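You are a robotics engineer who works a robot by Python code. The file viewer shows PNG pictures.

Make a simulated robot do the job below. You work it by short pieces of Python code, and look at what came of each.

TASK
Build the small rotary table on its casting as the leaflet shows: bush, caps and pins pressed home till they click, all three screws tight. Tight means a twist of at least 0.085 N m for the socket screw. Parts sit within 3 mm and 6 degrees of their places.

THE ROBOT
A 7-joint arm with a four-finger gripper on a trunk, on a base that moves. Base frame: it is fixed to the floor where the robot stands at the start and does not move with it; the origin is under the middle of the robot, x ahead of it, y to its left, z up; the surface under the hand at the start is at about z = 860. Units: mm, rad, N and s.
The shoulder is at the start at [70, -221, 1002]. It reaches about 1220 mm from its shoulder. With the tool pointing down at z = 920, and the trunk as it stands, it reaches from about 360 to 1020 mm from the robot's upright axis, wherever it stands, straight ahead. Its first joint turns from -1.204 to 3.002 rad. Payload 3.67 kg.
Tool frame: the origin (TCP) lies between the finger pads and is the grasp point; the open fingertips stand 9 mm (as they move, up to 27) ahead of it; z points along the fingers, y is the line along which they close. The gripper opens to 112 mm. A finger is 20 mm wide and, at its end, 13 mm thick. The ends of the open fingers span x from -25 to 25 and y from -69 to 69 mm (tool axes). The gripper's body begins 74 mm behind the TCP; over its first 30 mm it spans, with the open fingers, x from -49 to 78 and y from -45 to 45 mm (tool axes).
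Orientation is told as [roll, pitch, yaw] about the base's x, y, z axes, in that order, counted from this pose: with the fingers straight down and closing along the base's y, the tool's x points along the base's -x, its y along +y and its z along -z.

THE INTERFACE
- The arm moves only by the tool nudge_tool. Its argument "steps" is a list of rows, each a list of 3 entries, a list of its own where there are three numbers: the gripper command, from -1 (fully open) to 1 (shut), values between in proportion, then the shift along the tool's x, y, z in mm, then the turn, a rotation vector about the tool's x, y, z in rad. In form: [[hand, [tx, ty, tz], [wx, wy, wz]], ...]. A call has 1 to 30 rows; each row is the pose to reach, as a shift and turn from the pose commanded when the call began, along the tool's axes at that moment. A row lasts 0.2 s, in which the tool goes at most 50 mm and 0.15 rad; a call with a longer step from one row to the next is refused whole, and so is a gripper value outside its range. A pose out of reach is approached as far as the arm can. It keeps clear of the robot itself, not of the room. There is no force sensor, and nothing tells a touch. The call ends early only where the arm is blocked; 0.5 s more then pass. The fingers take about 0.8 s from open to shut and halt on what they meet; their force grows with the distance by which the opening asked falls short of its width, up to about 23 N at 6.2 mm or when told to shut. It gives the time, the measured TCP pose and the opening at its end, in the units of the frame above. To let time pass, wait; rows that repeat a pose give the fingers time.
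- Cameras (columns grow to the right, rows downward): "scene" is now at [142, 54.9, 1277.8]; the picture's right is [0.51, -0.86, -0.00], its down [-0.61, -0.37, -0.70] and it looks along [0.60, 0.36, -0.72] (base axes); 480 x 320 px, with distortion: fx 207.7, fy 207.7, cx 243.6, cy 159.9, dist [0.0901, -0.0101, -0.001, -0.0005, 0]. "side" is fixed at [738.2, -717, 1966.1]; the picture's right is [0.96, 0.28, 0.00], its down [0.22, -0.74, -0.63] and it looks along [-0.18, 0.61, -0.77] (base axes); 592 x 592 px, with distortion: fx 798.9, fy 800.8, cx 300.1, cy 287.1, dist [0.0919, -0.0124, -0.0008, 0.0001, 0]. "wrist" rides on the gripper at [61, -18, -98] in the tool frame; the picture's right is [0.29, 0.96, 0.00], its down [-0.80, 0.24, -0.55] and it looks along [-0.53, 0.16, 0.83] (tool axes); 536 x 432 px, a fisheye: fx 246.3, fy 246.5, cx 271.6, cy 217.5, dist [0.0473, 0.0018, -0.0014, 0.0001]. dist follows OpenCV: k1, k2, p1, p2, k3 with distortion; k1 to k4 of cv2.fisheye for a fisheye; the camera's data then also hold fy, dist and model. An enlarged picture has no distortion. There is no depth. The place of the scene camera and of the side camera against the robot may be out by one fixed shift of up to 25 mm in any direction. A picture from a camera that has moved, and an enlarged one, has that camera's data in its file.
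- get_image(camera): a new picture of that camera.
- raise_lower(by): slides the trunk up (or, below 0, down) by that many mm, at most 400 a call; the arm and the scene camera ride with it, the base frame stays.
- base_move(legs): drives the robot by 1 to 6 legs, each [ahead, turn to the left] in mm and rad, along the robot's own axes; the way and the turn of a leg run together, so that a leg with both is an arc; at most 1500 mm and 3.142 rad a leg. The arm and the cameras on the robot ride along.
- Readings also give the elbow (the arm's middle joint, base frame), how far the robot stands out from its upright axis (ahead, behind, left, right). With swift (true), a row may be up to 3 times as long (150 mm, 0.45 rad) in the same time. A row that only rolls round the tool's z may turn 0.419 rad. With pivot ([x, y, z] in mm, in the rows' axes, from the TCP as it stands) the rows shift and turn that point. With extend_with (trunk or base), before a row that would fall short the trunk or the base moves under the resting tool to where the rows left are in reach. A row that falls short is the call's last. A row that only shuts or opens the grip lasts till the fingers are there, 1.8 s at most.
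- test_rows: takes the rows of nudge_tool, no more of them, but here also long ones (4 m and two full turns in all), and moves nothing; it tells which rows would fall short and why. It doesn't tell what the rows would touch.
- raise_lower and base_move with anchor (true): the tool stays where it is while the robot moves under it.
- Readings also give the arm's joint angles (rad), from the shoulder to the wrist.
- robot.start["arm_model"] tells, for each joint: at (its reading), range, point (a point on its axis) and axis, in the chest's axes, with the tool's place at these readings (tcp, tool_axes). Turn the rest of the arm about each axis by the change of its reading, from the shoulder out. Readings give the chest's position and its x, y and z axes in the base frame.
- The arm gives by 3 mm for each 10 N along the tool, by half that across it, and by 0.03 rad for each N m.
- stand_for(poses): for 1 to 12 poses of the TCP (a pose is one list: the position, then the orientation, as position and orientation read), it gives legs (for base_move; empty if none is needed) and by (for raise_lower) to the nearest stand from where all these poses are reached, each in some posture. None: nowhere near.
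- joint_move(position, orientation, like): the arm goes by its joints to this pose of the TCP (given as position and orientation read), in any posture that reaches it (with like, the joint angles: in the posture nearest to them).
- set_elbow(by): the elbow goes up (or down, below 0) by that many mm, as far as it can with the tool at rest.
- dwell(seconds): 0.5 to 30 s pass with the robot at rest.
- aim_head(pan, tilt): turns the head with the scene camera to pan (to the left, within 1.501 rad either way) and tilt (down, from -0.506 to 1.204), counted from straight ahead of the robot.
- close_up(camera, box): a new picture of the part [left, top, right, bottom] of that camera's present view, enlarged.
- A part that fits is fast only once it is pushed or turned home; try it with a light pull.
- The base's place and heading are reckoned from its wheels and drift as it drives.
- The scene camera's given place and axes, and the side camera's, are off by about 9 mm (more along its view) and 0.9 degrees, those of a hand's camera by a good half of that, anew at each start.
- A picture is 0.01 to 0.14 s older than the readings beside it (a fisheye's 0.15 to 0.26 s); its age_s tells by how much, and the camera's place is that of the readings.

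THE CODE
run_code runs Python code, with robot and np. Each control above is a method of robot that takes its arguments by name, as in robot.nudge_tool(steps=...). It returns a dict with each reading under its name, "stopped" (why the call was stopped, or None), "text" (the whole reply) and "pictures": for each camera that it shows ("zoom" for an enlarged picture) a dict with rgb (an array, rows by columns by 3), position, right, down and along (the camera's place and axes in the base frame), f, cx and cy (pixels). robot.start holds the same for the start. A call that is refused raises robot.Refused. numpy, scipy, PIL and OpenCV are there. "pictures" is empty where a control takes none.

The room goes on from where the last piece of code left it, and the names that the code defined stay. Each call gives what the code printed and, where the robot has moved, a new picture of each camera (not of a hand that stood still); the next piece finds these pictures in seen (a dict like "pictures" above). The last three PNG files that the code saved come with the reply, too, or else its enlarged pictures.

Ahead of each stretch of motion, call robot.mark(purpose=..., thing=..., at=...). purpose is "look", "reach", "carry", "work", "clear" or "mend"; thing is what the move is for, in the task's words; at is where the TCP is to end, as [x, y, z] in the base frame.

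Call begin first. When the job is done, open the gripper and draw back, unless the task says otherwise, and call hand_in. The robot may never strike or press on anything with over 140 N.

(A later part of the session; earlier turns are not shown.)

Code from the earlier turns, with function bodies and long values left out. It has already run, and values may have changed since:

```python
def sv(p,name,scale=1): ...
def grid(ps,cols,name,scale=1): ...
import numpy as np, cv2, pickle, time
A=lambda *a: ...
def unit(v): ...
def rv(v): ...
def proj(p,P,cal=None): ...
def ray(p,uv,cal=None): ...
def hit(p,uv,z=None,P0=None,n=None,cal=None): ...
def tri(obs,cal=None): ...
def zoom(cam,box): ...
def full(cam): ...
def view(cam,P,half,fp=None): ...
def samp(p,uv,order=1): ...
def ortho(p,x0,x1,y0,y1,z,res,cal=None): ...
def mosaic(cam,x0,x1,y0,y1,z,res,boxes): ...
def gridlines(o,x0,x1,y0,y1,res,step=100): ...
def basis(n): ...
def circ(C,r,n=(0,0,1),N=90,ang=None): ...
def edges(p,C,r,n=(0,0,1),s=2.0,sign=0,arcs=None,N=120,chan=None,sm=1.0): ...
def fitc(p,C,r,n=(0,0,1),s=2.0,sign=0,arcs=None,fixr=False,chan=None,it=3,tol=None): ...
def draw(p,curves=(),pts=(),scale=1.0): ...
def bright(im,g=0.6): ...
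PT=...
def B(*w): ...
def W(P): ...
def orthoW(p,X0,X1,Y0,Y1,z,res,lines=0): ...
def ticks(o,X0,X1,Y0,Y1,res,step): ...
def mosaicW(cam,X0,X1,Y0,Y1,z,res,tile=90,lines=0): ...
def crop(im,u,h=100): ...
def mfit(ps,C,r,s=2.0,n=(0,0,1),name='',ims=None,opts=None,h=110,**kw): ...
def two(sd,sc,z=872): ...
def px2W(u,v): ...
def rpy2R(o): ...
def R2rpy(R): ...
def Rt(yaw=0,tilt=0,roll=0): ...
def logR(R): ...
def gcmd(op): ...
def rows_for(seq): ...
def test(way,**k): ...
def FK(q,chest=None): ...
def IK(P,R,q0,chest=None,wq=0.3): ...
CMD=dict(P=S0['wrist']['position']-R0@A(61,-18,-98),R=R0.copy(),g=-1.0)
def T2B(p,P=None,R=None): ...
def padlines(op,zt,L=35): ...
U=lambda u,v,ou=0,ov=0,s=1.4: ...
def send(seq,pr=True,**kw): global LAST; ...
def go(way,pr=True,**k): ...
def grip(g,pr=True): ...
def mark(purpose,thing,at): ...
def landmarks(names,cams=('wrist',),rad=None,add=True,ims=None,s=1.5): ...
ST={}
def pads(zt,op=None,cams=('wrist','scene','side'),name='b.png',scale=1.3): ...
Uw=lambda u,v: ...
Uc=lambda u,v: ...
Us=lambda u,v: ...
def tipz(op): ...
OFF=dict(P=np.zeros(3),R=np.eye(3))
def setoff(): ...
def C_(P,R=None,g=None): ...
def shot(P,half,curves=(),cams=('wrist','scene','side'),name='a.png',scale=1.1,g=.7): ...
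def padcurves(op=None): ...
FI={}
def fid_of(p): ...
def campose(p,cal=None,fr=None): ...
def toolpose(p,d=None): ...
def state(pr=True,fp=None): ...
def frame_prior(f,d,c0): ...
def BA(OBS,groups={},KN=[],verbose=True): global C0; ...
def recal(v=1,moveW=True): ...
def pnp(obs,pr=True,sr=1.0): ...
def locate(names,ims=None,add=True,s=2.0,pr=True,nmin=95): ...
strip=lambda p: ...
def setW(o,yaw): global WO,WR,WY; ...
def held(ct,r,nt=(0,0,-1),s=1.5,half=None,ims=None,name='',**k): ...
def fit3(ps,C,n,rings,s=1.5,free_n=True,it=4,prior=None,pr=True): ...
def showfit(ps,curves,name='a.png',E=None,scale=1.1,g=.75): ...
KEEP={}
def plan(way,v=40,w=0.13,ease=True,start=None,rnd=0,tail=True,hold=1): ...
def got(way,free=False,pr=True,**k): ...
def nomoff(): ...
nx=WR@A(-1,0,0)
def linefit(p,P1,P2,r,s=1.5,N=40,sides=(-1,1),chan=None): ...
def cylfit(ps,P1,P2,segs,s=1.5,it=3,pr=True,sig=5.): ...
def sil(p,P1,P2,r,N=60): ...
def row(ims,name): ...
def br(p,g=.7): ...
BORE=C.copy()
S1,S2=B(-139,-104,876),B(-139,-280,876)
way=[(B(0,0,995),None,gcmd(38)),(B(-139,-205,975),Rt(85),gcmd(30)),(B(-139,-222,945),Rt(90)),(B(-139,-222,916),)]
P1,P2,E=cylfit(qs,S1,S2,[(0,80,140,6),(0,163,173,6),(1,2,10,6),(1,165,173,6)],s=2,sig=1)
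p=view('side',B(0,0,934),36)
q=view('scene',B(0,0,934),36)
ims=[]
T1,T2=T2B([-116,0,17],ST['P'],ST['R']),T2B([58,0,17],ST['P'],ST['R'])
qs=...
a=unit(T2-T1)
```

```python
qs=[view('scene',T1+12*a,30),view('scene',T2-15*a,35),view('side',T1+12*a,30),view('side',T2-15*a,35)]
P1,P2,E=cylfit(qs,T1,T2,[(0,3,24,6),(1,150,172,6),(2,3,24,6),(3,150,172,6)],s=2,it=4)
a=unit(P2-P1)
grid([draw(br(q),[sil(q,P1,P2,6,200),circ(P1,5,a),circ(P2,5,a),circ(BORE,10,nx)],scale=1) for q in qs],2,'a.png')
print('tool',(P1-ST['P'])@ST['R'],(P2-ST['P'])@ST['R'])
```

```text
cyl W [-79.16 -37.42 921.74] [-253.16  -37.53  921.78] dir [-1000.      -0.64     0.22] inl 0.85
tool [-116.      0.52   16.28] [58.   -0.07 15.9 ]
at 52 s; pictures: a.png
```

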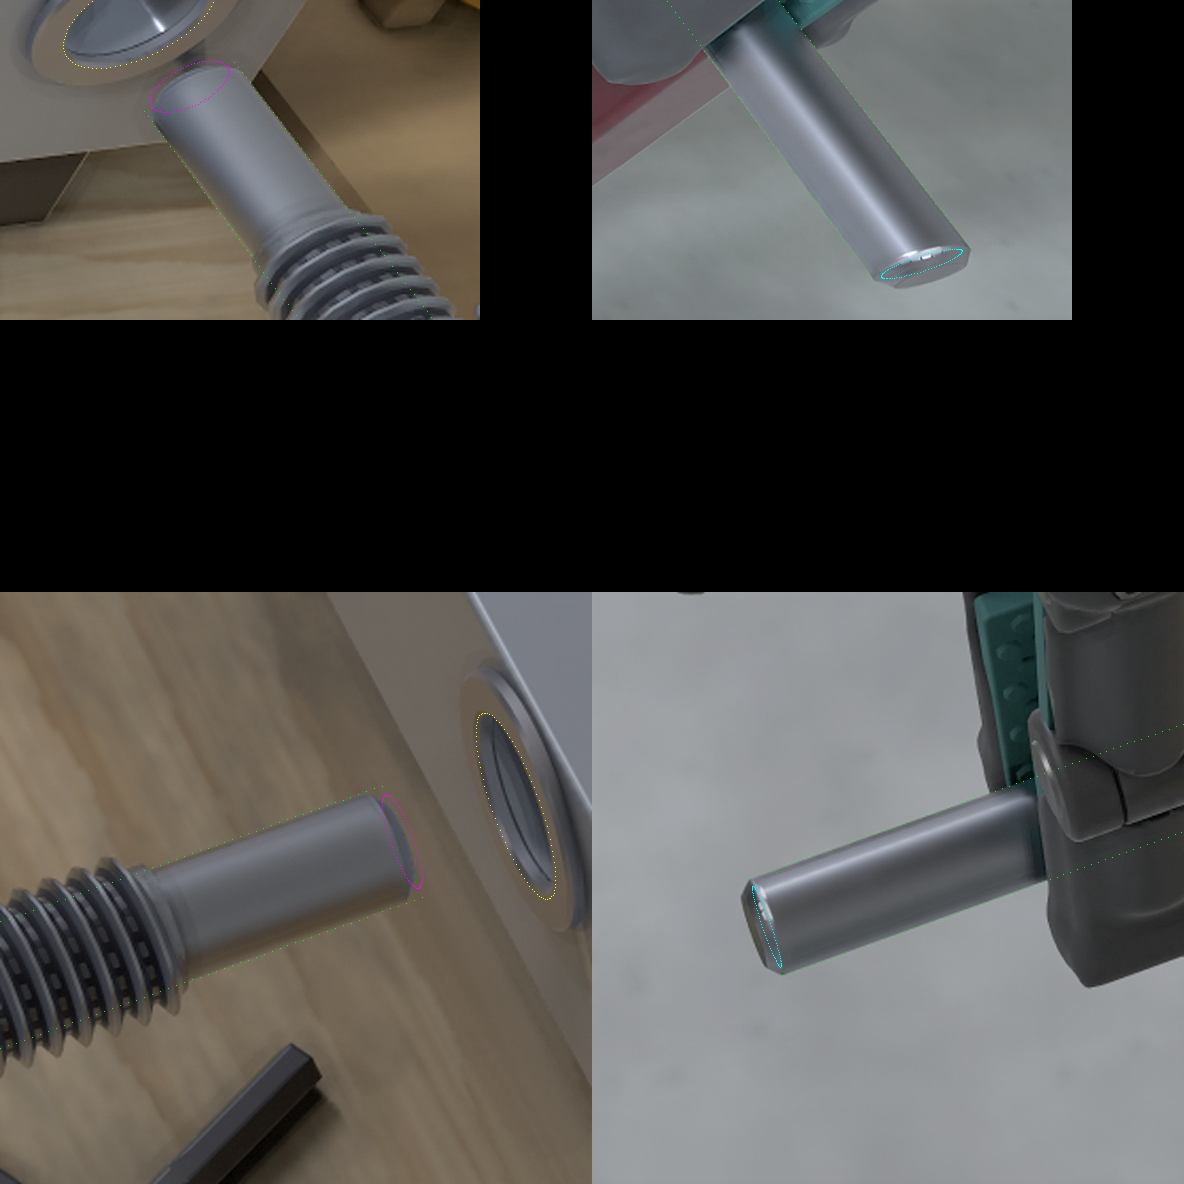

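```python
def rel(d,R=None,g=None): return (CMD['P']+WR@A(d),R,g)
go([rel([12,-0.5,-0.15]),rel([38,-0.5,-0.15])],v=12)
T1=P1+WR@A(38,-.5,-.15); T2=P2+WR@A(38,-.5,-.15)
qs=[view('scene',T1+55*a,40),view('scene',T2-15*a,35),view('side',T1+55*a,40),view('side',T2-15*a,35)]
P1,P2,E=cylfit(qs,T1,T2,[(0,76,84,6),(1,150,172,6),(2,76,84,6),(3,150,172,6)],s=1.2,it=4,sig=1)
a=unit(P2-P1)
grid([draw(br(q),[sil(q,P1,P2,6,200),sil(q,P1+28*a,P1+73*a,8.3),circ(P2,5,a),circ(BORE,10,nx)],scale=1) for q in qs],2,'a.png')
```

```text
TCP W [-157.15  -38.39  938.15] true-cmd W [ 0.39  0.54 -0.58] read-cmd [ 1.01 -0.4  -1.6 ] mrad [-0.79 -2.16 -2.13] open 11.6 q [ 2.47  0.62  0.97  2.3  -1.   -1.15  0.65] chest 1003.3 t 53.8
  cyl W [-41.16 -38.94 921.9 ] [-215.16  -39.17  921.55] dir [-1000.      -1.31    -2.  ] inl 0.89
at 54 s; pictures: scene, wrist, side, a.png
```

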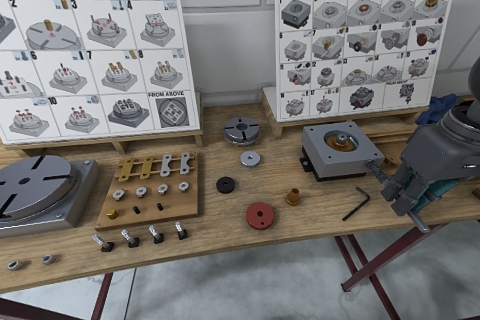

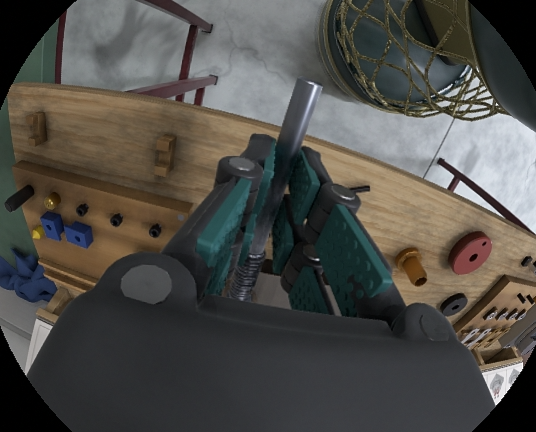

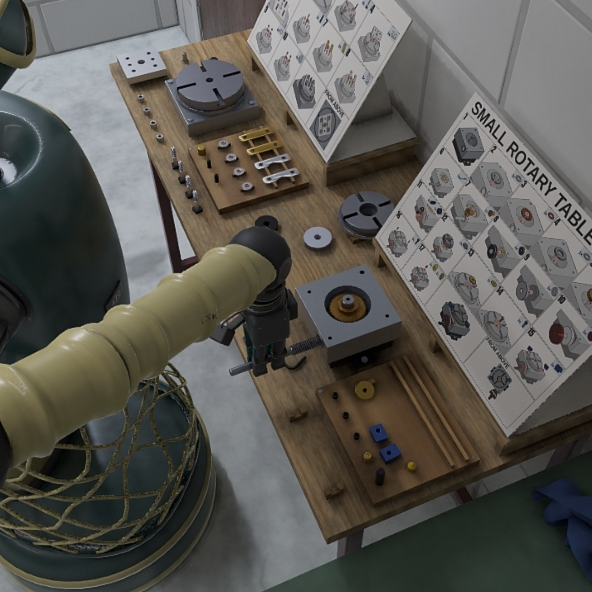

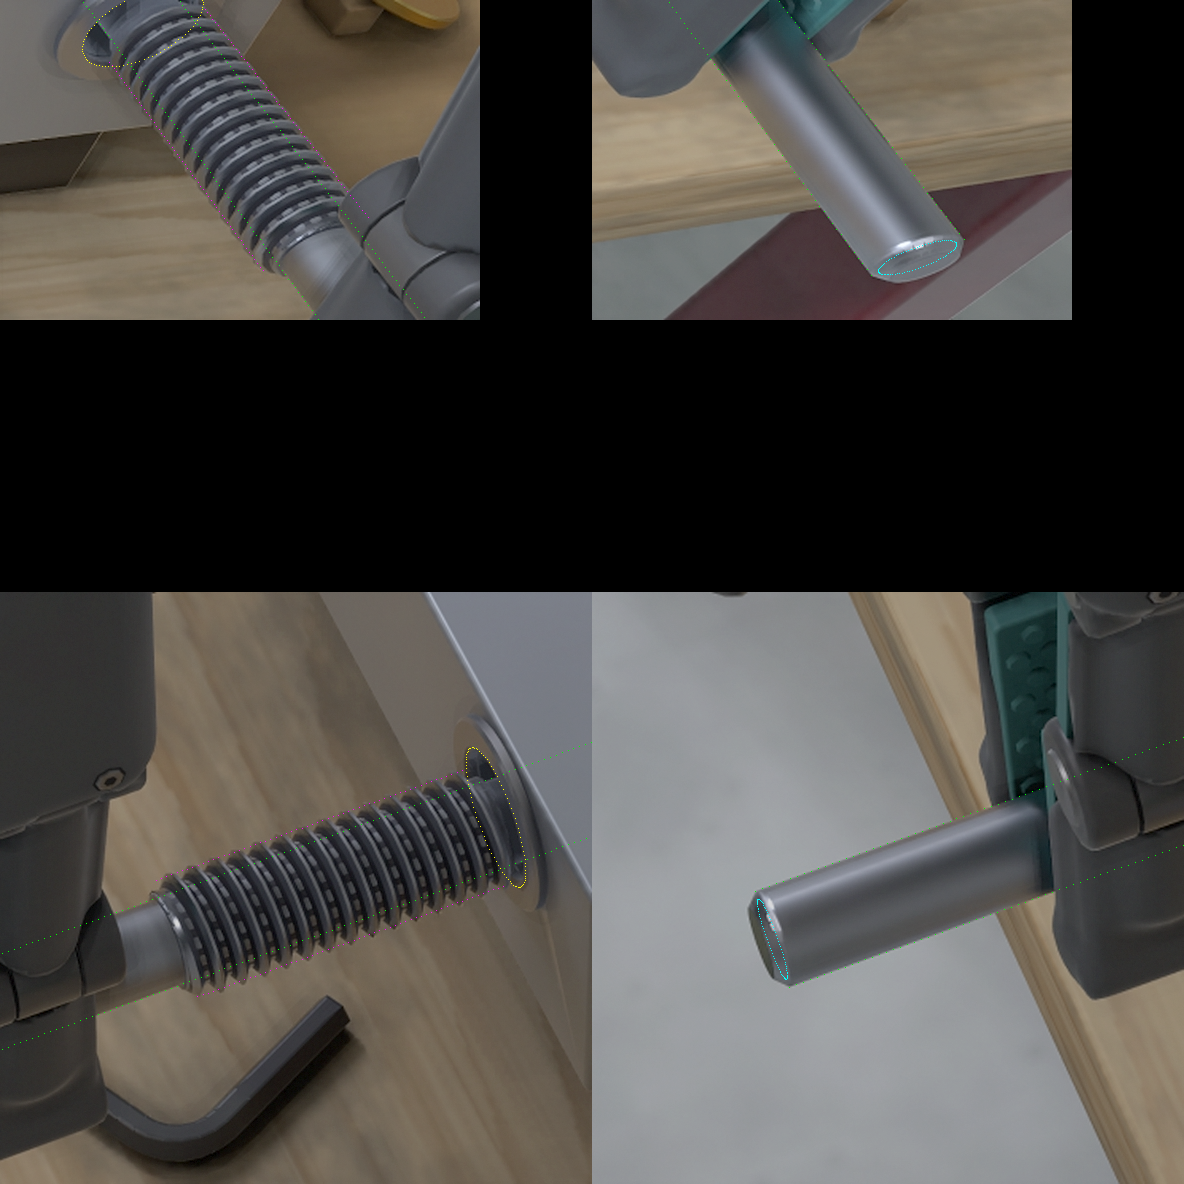

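```python
go([rel([2,1.0,-0.15]),rel([10,1.0,-0.15])],v=3,hold=0,tail=False,pr=False)
go([rel([51,0,0])],v=12)
T1=P1+WR@A(61,1,-.15); T2=P2+WR@A(61,1,-.15)
qs=[view('scene',T2-15*a,35),view('side',T2-15*a,35),view('scene',B(0,-30,925),45),view('wrist',T2-40*a,60)]
P1,P2,E=cylfit(qs,T1,T2,[(0,150,172,6),(1,150,172,6)],s=1.2,it=4,sig=1)
a=unit(P2-P1)
grid([draw(br(q),[sil(q,P1,P2,6,200),circ(P2,5,a),circ(P1,5,a),circ(BORE,10,nx)],scale=1) for q in qs],2,'a.png')
```

```text
TCP W [-96.02 -37.66 937.46] true-cmd W [ 0.52  0.26 -1.13] read-cmd [ 0.11  0.09 -0.05] mrad [-1.7  -2.53 -1.83] open 11.6 q [ 2.42  0.52  0.99  2.17 -0.98 -1.15  0.62] chest 1001.5 t 56.7
  cyl W [ 19.84 -37.99 921.31] [-154.16  -38.06  921.77] dir [-1000.      -0.38     2.63] inl 0.90
at 57 s; pictures: scene, wrist, side, a.png
```

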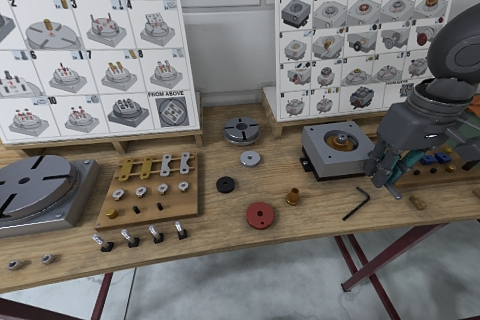

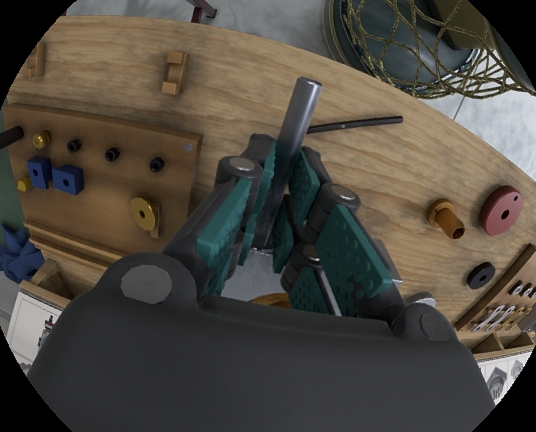

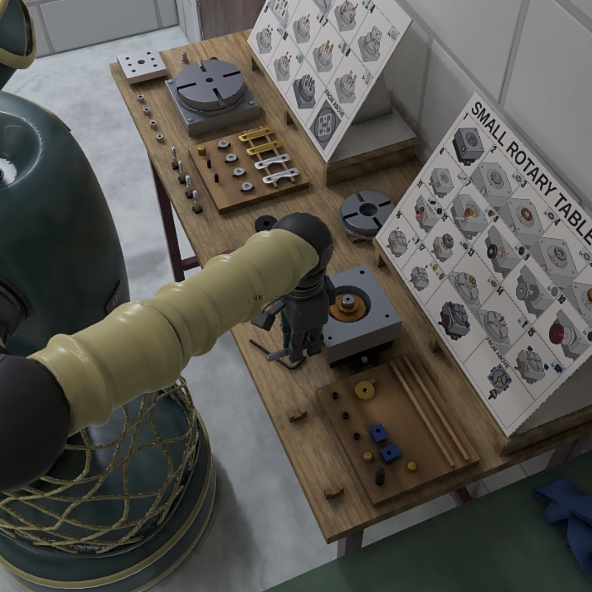

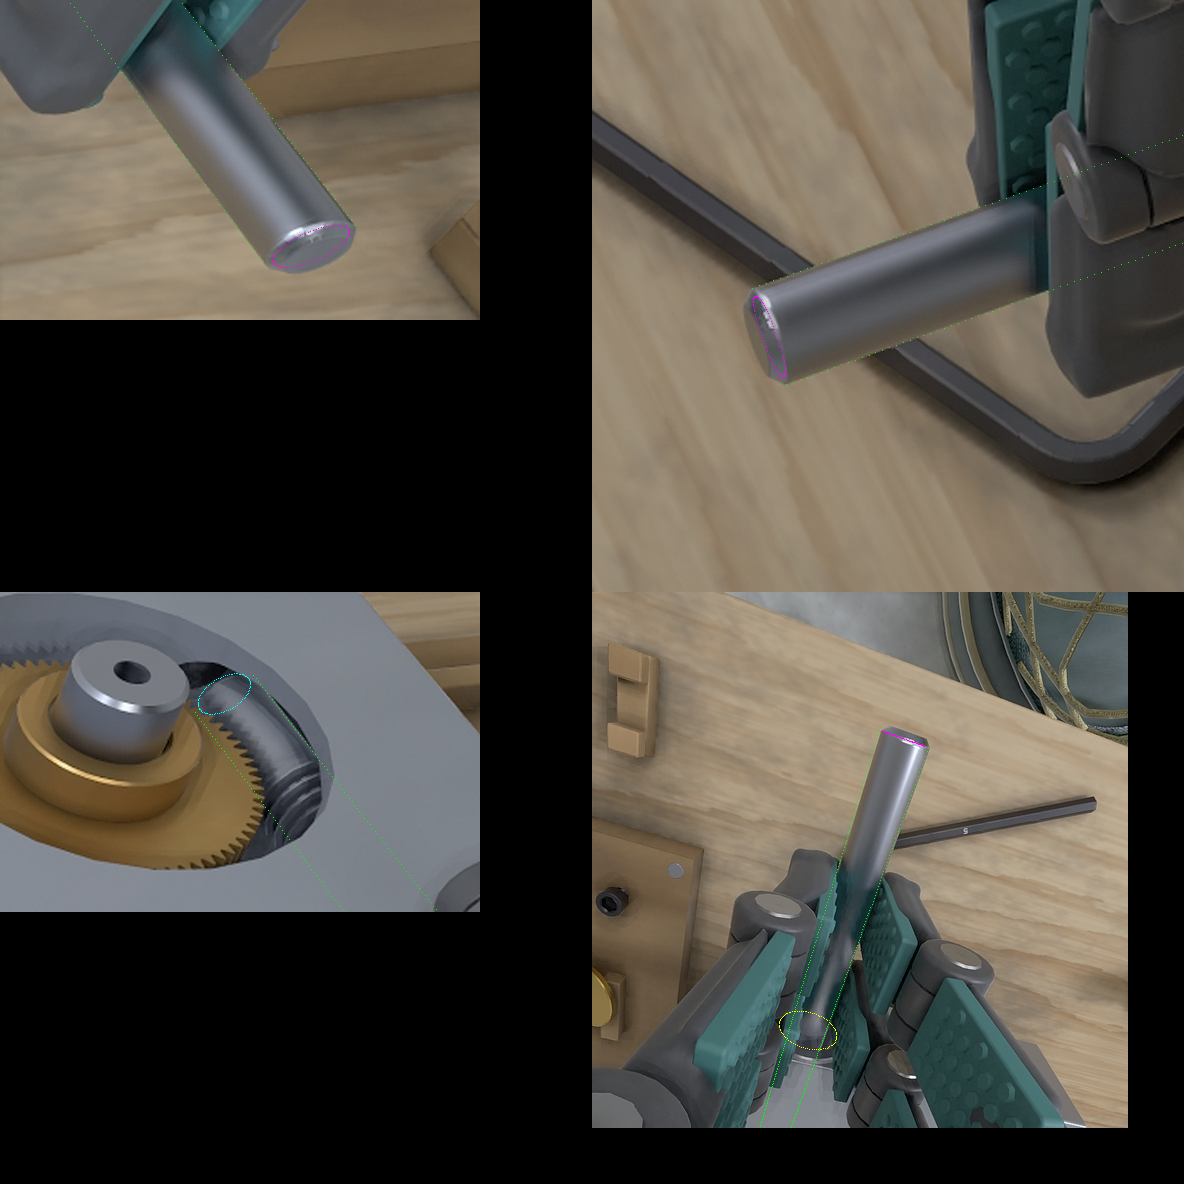

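```python
mark('reach','worm shaft',B(-132,-38,936))
grip(gcmd(21),pr=False)
go([rel([-36,0,-1.5])],v=15)
T1=P1+WR@A(0,0,1); T2=P2+WR@A(0,0,-3.5)
qs=[view('scene',B(-90,-38,920),35),view('side',B(-90,-38,920),35),view('scene',B(10,-38,922),30),view('wrist',T2-40*a,60)]
P1b,P2b,E=cylfit(qs,T1,T2,[(0,92,112,6),(1,92,120,6),(3,95,170,6)],s=2,it=4,sig=3)
a=unit(P2b-P1b)
grid([draw(br(q),[sil(q,P1b,P2b,6,200),circ(P2b,5,a),circ(P1b,5,a),circ(BORE,10,nx)],scale=1) for q in qs],2,'a.png')
```

```text
TCP W [-131.04  -38.25  938.64] true-cmd W [ 1.5  -0.32  1.55] read-cmd [-0.55 -0.59  0.75] mrad [-0.64 -1.9  -2.44] open 20.9 q [ 2.45  0.58  0.98  2.25 -1.   -1.15  0.64] chest 1001.4 t 58.9
  cyl W [ 19.74 -38.67 925.5 ] [-154.02  -37.49  913.4 ] dir [-997.56    6.79  -69.45] inl 0.65
at 59 s; pictures: scene, wrist, side, a.png
```

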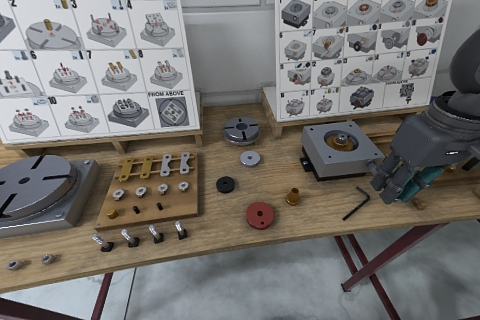

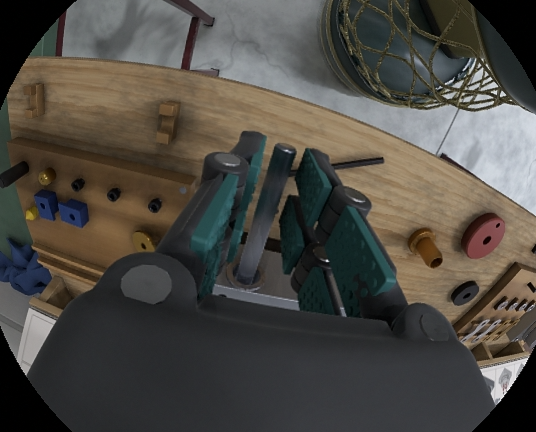

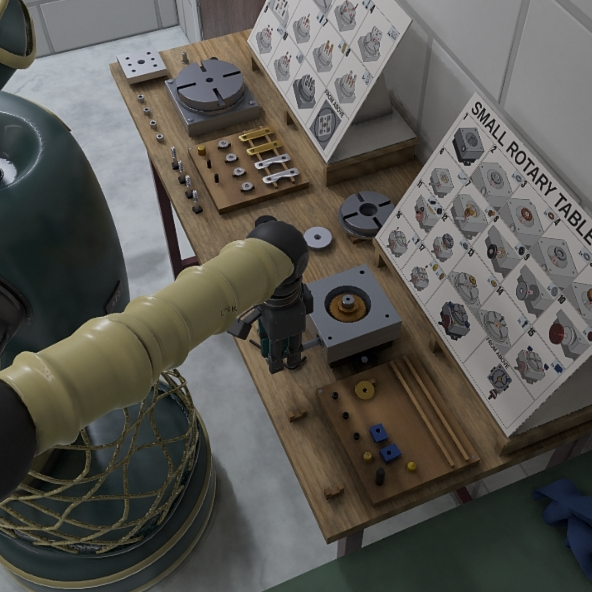

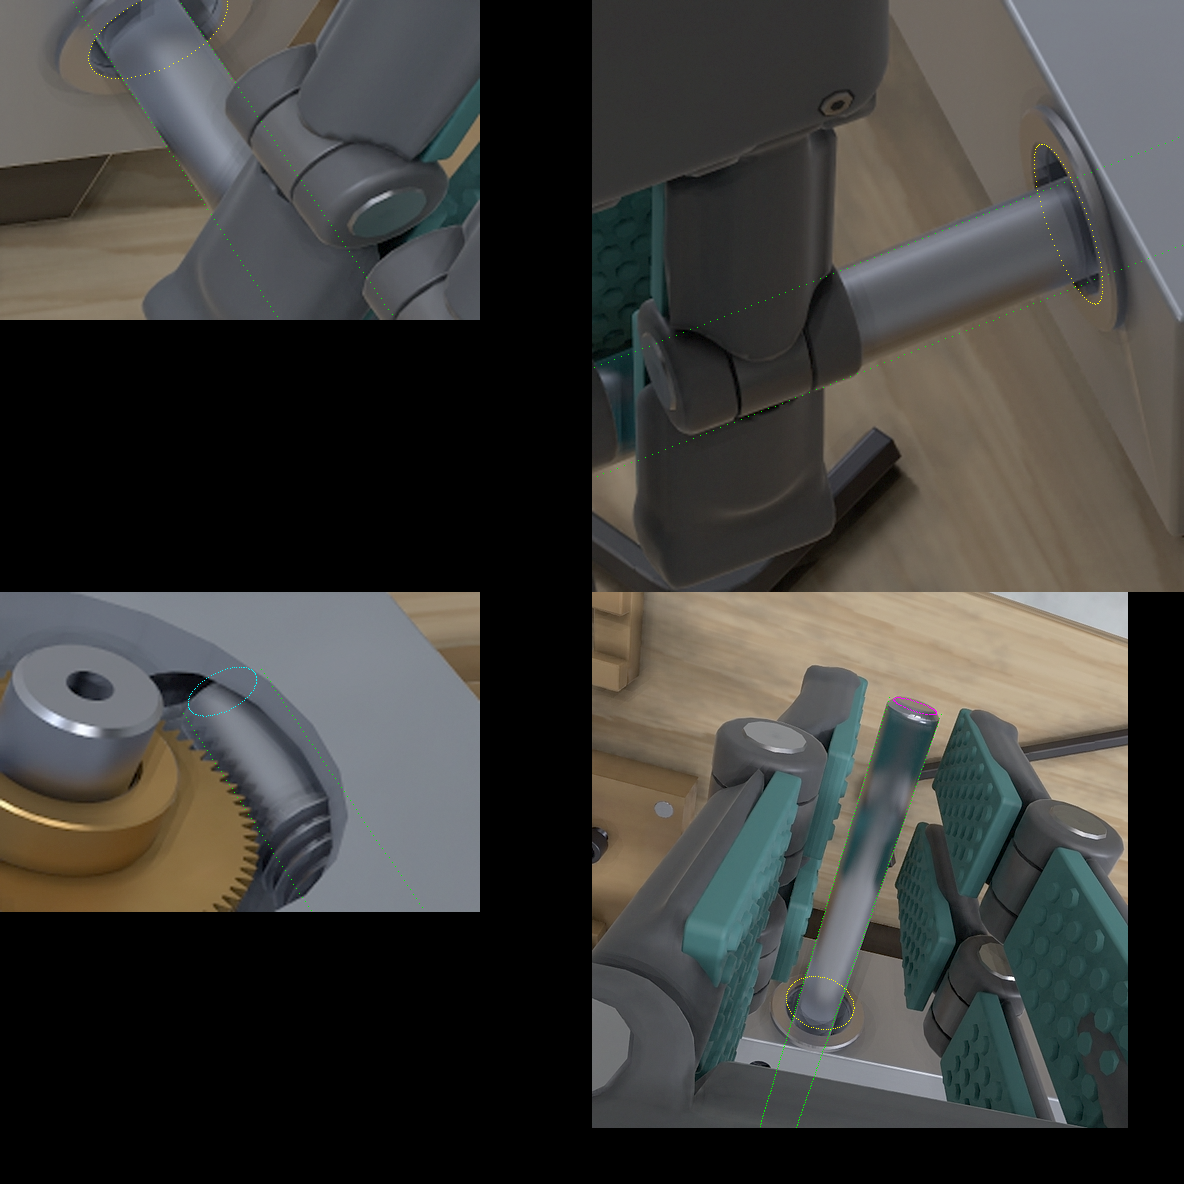

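```python
PT['bore']=BORE.copy()
obs=locate(['riv1'],nmin=80)
p=view('wrist',BORE,22); f=fitc(p,BORE,13.5,nx,s=3.0,fixr=True); print(W(f['C']),f['n'])
pnp(obs+[(BORE,p,f['px'])])
P1b,P2b,E=cylfit(qs,T1,T2,[(0,92,112,6,(1,)),(0,92,100,6,(-1,)),(1,92,120,6),(3,95,170,6)],s=2,it=4,sig=3)
a=unit(P2b-P1b)
row([draw(br(q),[sil(q,P1b,P2b,6,200),circ(P2b,5,a),circ(P1b,5,a),circ(BORE,13.5,nx)],scale=1) for q in [qs[0],qs[3],p]],'a.png')
```

```text
located by ['riv1']
TCP W [-132.32  -37.99  937.42] true-cmd W [ 0.22 -0.06  0.33] read-cmd [-0.55 -0.59  0.75] mrad [-0.24 -1.95 -0.51] open 20.9 q [ 2.45  0.58  0.98  2.25 -1.   -1.15  0.64] chest 1001.4 t 58.9
   pnp px [0.0]
[-66.76 -37.15 922.63] 33
TCP W [-131.16  -38.57  935.36] true-cmd W [ 1.38 -0.64 -1.72] read-cmd [-0.55 -0.59  0.75] mrad [-0.25 -2.13  0.12] open 20.9 q [ 2.45  0.58  0.98  2.25 -1.   -1.15  0.64] chest 1001.4 t 58.9
   pnp px [0.4, 0.7]
  cyl W [ 19.82 -37.18 923.18] [-154.08  -38.84  915.22] dir [-998.91   -9.53  -45.75] inl 0.58
at 59 s; pictures: a.png
```

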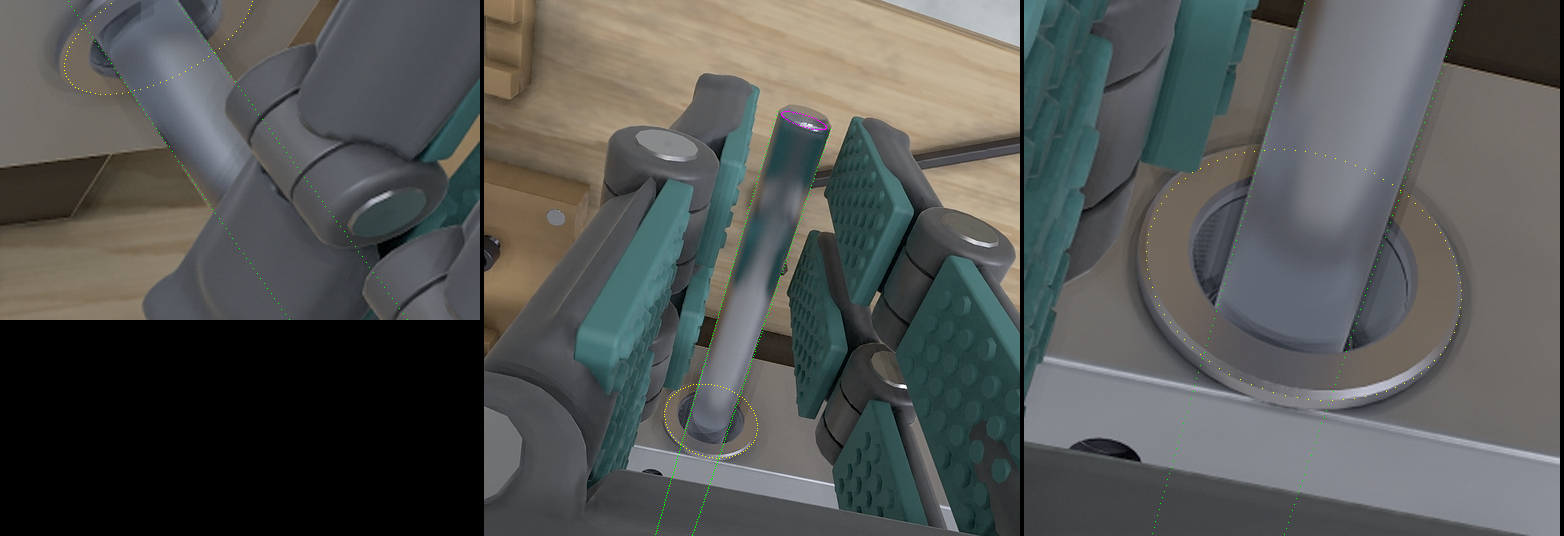

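```python
OFF.update(P=WR@A(0.6,-0.2,-1.0),R=np.eye(3))
got([(B(-131.8,-38.3,932.8),Rt(0,2.6))],v=4,hold=0,pr=False)
grip(1.0,pr=False)
mark('work','worm shaft',B(-100,-38,938))
got([(B(-131,-38.0,938.1),Rt(0,0)),(B(-124,-38.0,938.1),)],v=3,w=.03)
T1,T2=B(26,-38,921.6),B(-148,-38,921.6)
qs=[view('scene',B(-90,-38,920),35),view('side',B(-90,-38,920),35),view('scene',B(10,-38,922),30),view('wrist',B(-110,-38,920),60)]
obs=locate(['riv1'],nmin=80)
P1b,P2b,E=cylfit(qs,T1,T2,[(0,98,115,6,(1,)),(0,98,104,6,(-1,)),(1,98,120,6),(2,5,22,6)],s=1.5,it=4,sig=2)
a=unit(P2b-P1b)
grid([draw(br(q),[sil(q,P1b,P2b,6,200),circ(P2b,5,a),circ(P1b,5,a),circ(BORE,10,nx)],scale=1) for q in qs],2,'a.png')
```

```text
TCP W [-123.45  -35.25  939.43] true-cmd W [1.15 2.55 0.33] read-cmd [1.85 1.01 1.14] mrad [ 0.94  0.34 -1.02] open 11.6 q [ 2.44  0.56  0.98  2.23 -0.98 -1.15  0.63] chest 1001.5 t 62.4
   located by ['riv1']
TCP W [-123.48  -36.67  939.35] true-cmd W [1.12 1.13 0.25] read-cmd [1.85 1.01 1.14] mrad [-0.37  1.31 -1.19] open 11.6 q [ 2.44  0.56  0.98  2.23 -0.98 -1.15  0.63] chest 1001.5 t 62.4
   pnp px [0.0]
  cyl W [ 26.   -37.5  923.14] [-148.    -35.88  920.98] dir [-999.88    9.33  -12.4 ] inl 0.57
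at 62 s; pictures: scene, wrist, side, a.png
```

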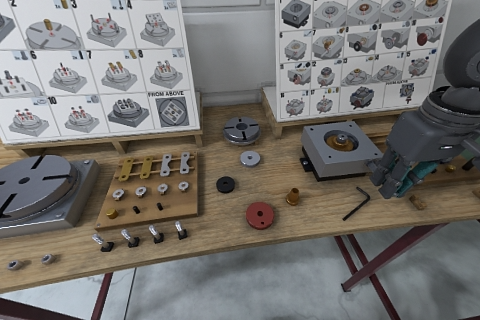

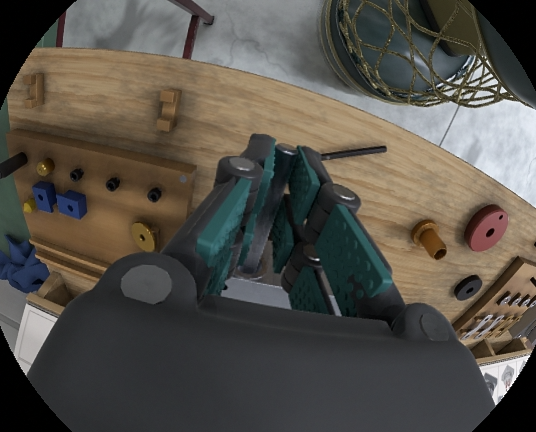

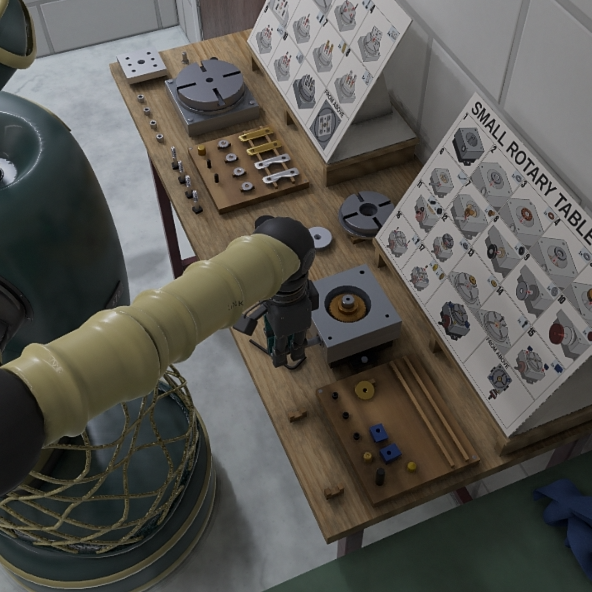

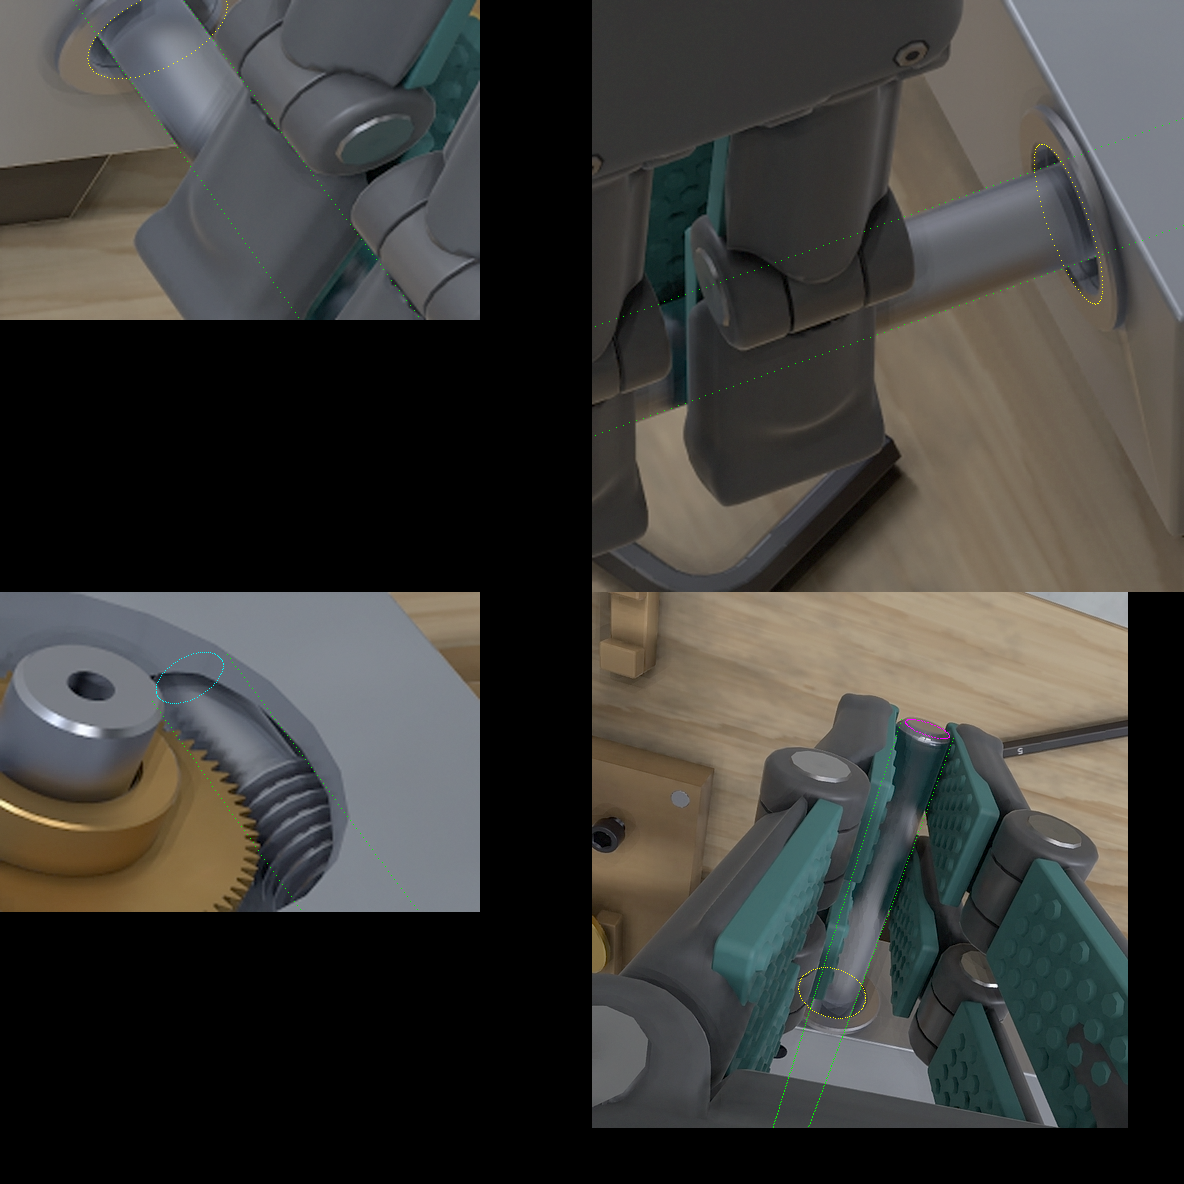

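```python
go([rel([2,-1.2,-0.3]),rel([20,-1.2,-0.3])],v=4)
obs=locate(['riv1','h_fr','h_fl','cl1'],nmin=80); FI[ST['fid']]['free']=False
T1,T2=B(46,-38,921.6),B(-128,-38,921.6)
qs=[view('scene',B(-90,-38,920),45),view('side',B(-90,-38,920),45),view('scene',B(10,-38,922),30),view('wrist',B(-110,-38,920),40)]
grid([draw(br(q),[sil(q,T1,T2,6,200),circ(T2,5,a),circ(T1+27*a,8.4,a),circ(BORE,10,nx)]+padcurves(),scale=1) for q in qs],2,'a.png')
```

```text
TCP W [-103.63  -38.68  938.38] true-cmd W [ 0.97  0.32 -0.42] read-cmd [ 1.02  0.18 -0.66] mrad [-0.2  -0.81  0.25] open 11.6 q [ 2.42  0.53  0.99  2.19 -0.99 -1.15  0.62] chest 1002.1 t 63.9
   located by ['riv1', 'cl1']
TCP W [-104.64  -38.27  938.2 ] true-cmd W [-0.04  0.73 -0.6 ] read-cmd [ 1.02  0.18 -0.66] mrad [0.11 0.51 0.15] open 11.6 q [ 2.42  0.53  0.99  2.19 -0.99 -1.15  0.62] chest 1002.1 t 63.9
   pnp px [0.2, 0.1]
at 64 s; pictures: scene, wrist, side, a.png
```

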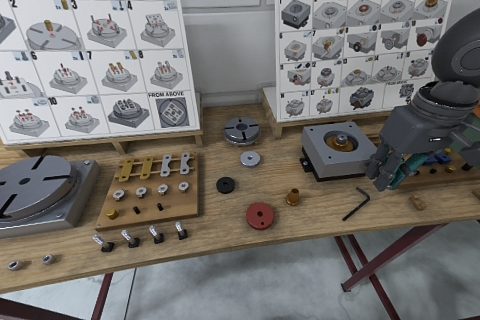

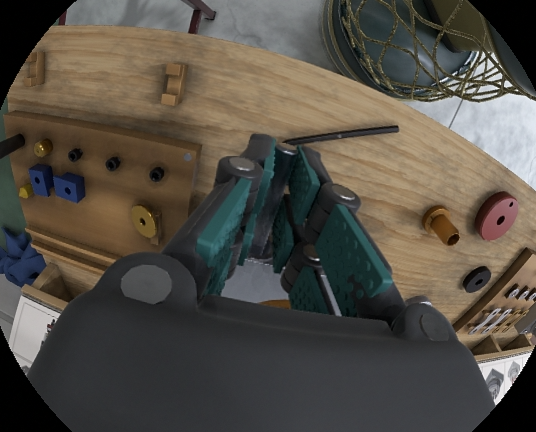

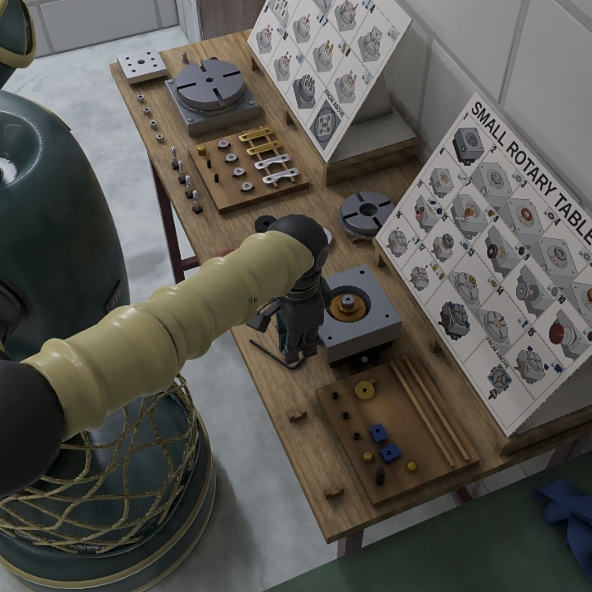

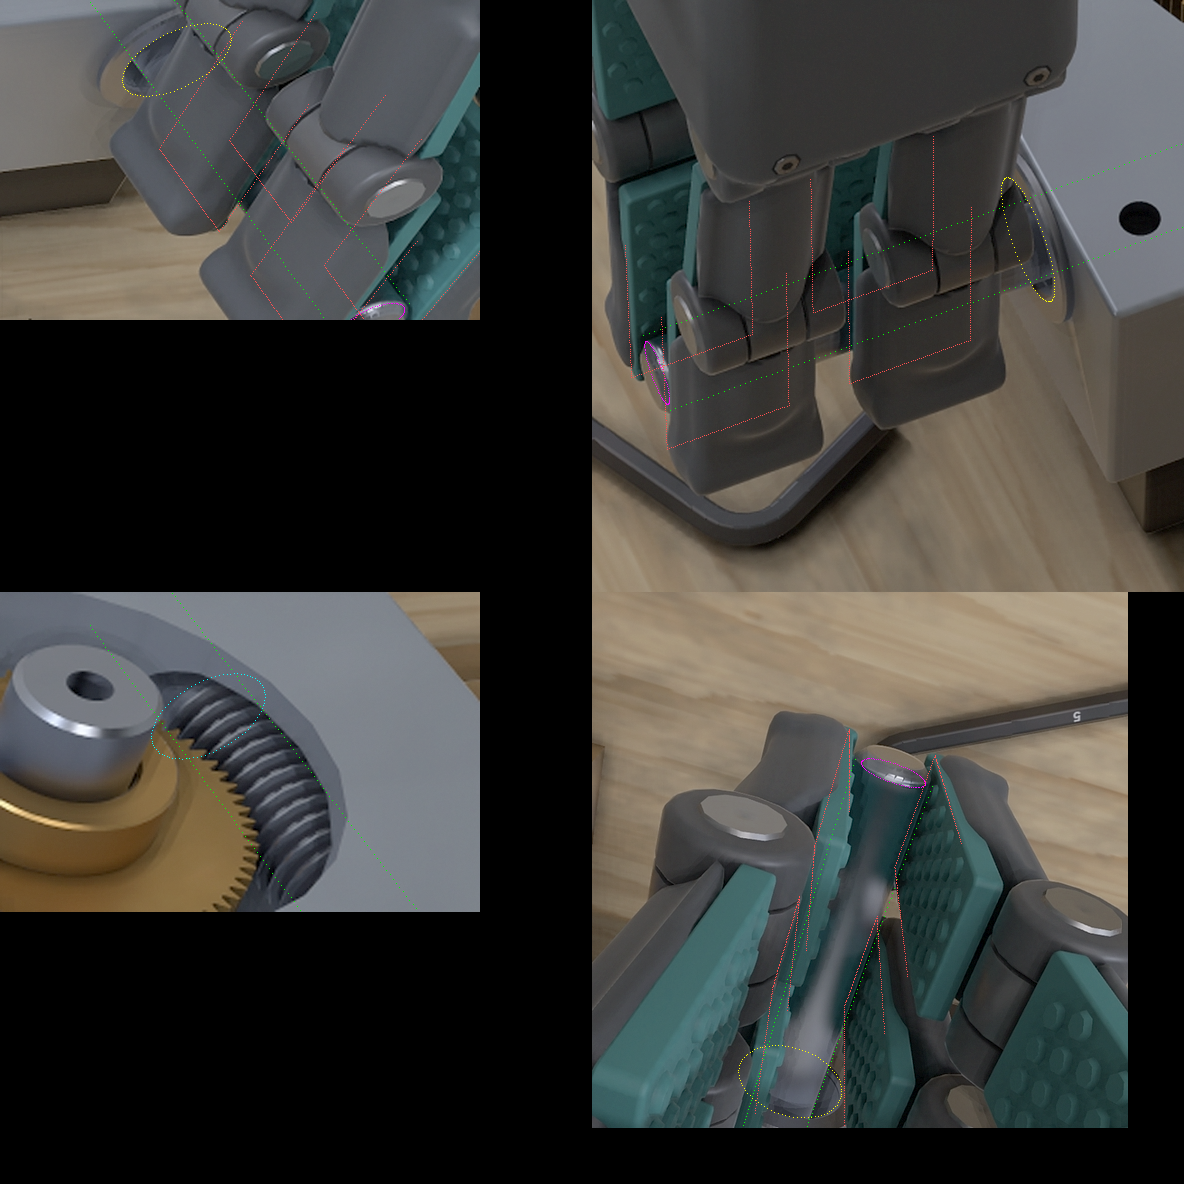

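```python
def shaftend(X,half=22,show='a.png',z=921.6,cams=('scene','side','wrist'),arcs=None):
    C=B(X,-38,z); qs=[view(c,C,half) for c in cams]
    C,n,E=fit3(qs,C,nx,[(i,4.8,0,None) for i in range(len(qs))],s=1.5,free_n=False,prior=2)
    if show: row([draw(br(q),[circ(C,4.8,nx),circ(C-1.2*nx,6,nx)],scale=1.1) for q in qs],show)
    return C
go([rel([7,0,0])],v=2.5)
obs=locate(['riv1','h_fr','h_fl','cl1'],nmin=80); FI[ST['fid']]['free']=False
C=shaftend(-123)
print('tool',(C-ST['P'])@ST['R'])
```

```text
TCP W [-98.46 -38.29 939.04] true-cmd W [-0.86  0.71  0.24] read-cmd [-2.6   0.51  0.64] mrad [ 1.23  3.6  -1.18] open 11.6 q [ 2.42  0.52  0.99  2.18 -0.98 -1.15  0.62] chest 1002.8 t 65.0
   located by ['riv1', 'cl1']
TCP W [-99.62 -37.97 938.46] true-cmd W [-2.02  1.03 -0.34] read-cmd [-2.6   0.51  0.64] mrad [-0.23  3.74 -1.13] open 11.6 q [ 2.42  0.52  0.99  2.18 -0.98 -1.15  0.62] chest 1002.8 t 65.0
   pnp px [0.3, 0.1]
  fit3 W [-123.39  -37.85  922.42] n W [-1000.     0.     0.] inl 0.65
tool [23.71  0.1  16.13]
at 65 s; pictures: scene, wrist, side, a.png
```

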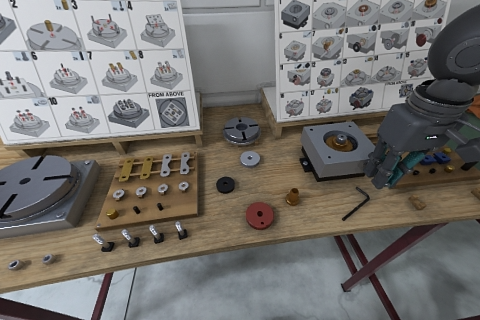

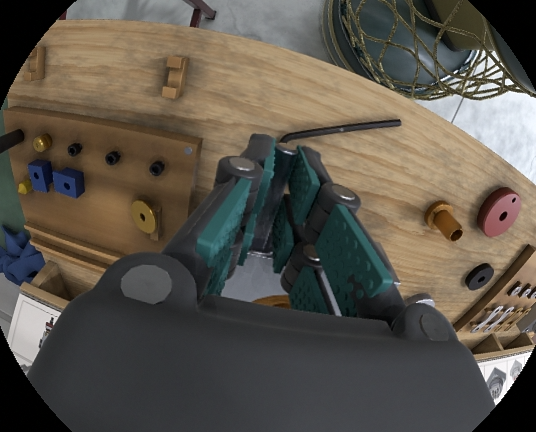

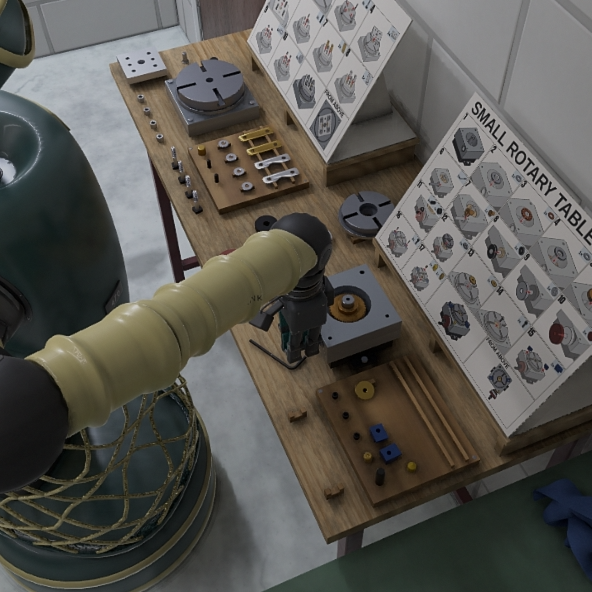

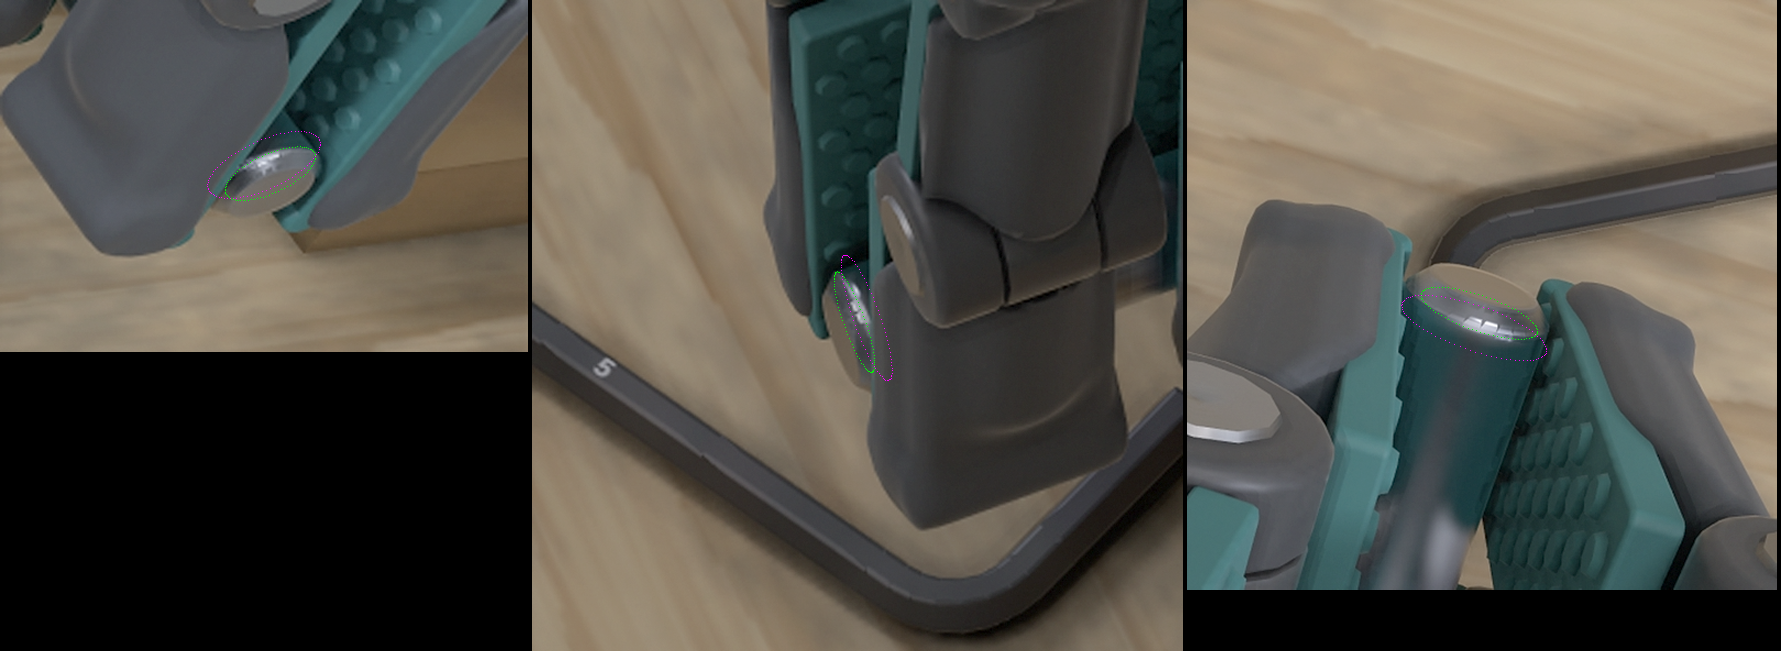

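```python
mark('clear','worm shaft',B(-100,-38,975))
go([rel([-1.2,0,0],None,gcmd(24))],v=2,tail=False,pr=False)
obs=locate(['riv1','h_fr','h_fl','cl1','red'],nmin=80)
Pb=B(-103,124,860)
qs=[view('scene',Pb+A(0,0,15),30),view('side',Pb+A(0,0,15),30),view('wrist',Pb+A(0,0,15),30)]
row([bright(q['rgb'],.7) for q in qs],'a.png')
```

```text
located by ['riv1', 'h_fr', 'cl1', 'red']
TCP W [-96.49 -38.49 937.81] true-cmd W [ 2.31  0.51 -0.99] read-cmd [ 1.45 -0.28 -1.26] mrad [-0.34  3.19 -0.62] open 24.6 q [ 2.41  0.52  0.99  2.17 -0.98 -1.15  0.62] chest 1002.9 t 65.7
   pnp px [0.5, 0.7, 0.1, 0.1]
at 66 s; pictures: scene, wrist, side, a.png
```

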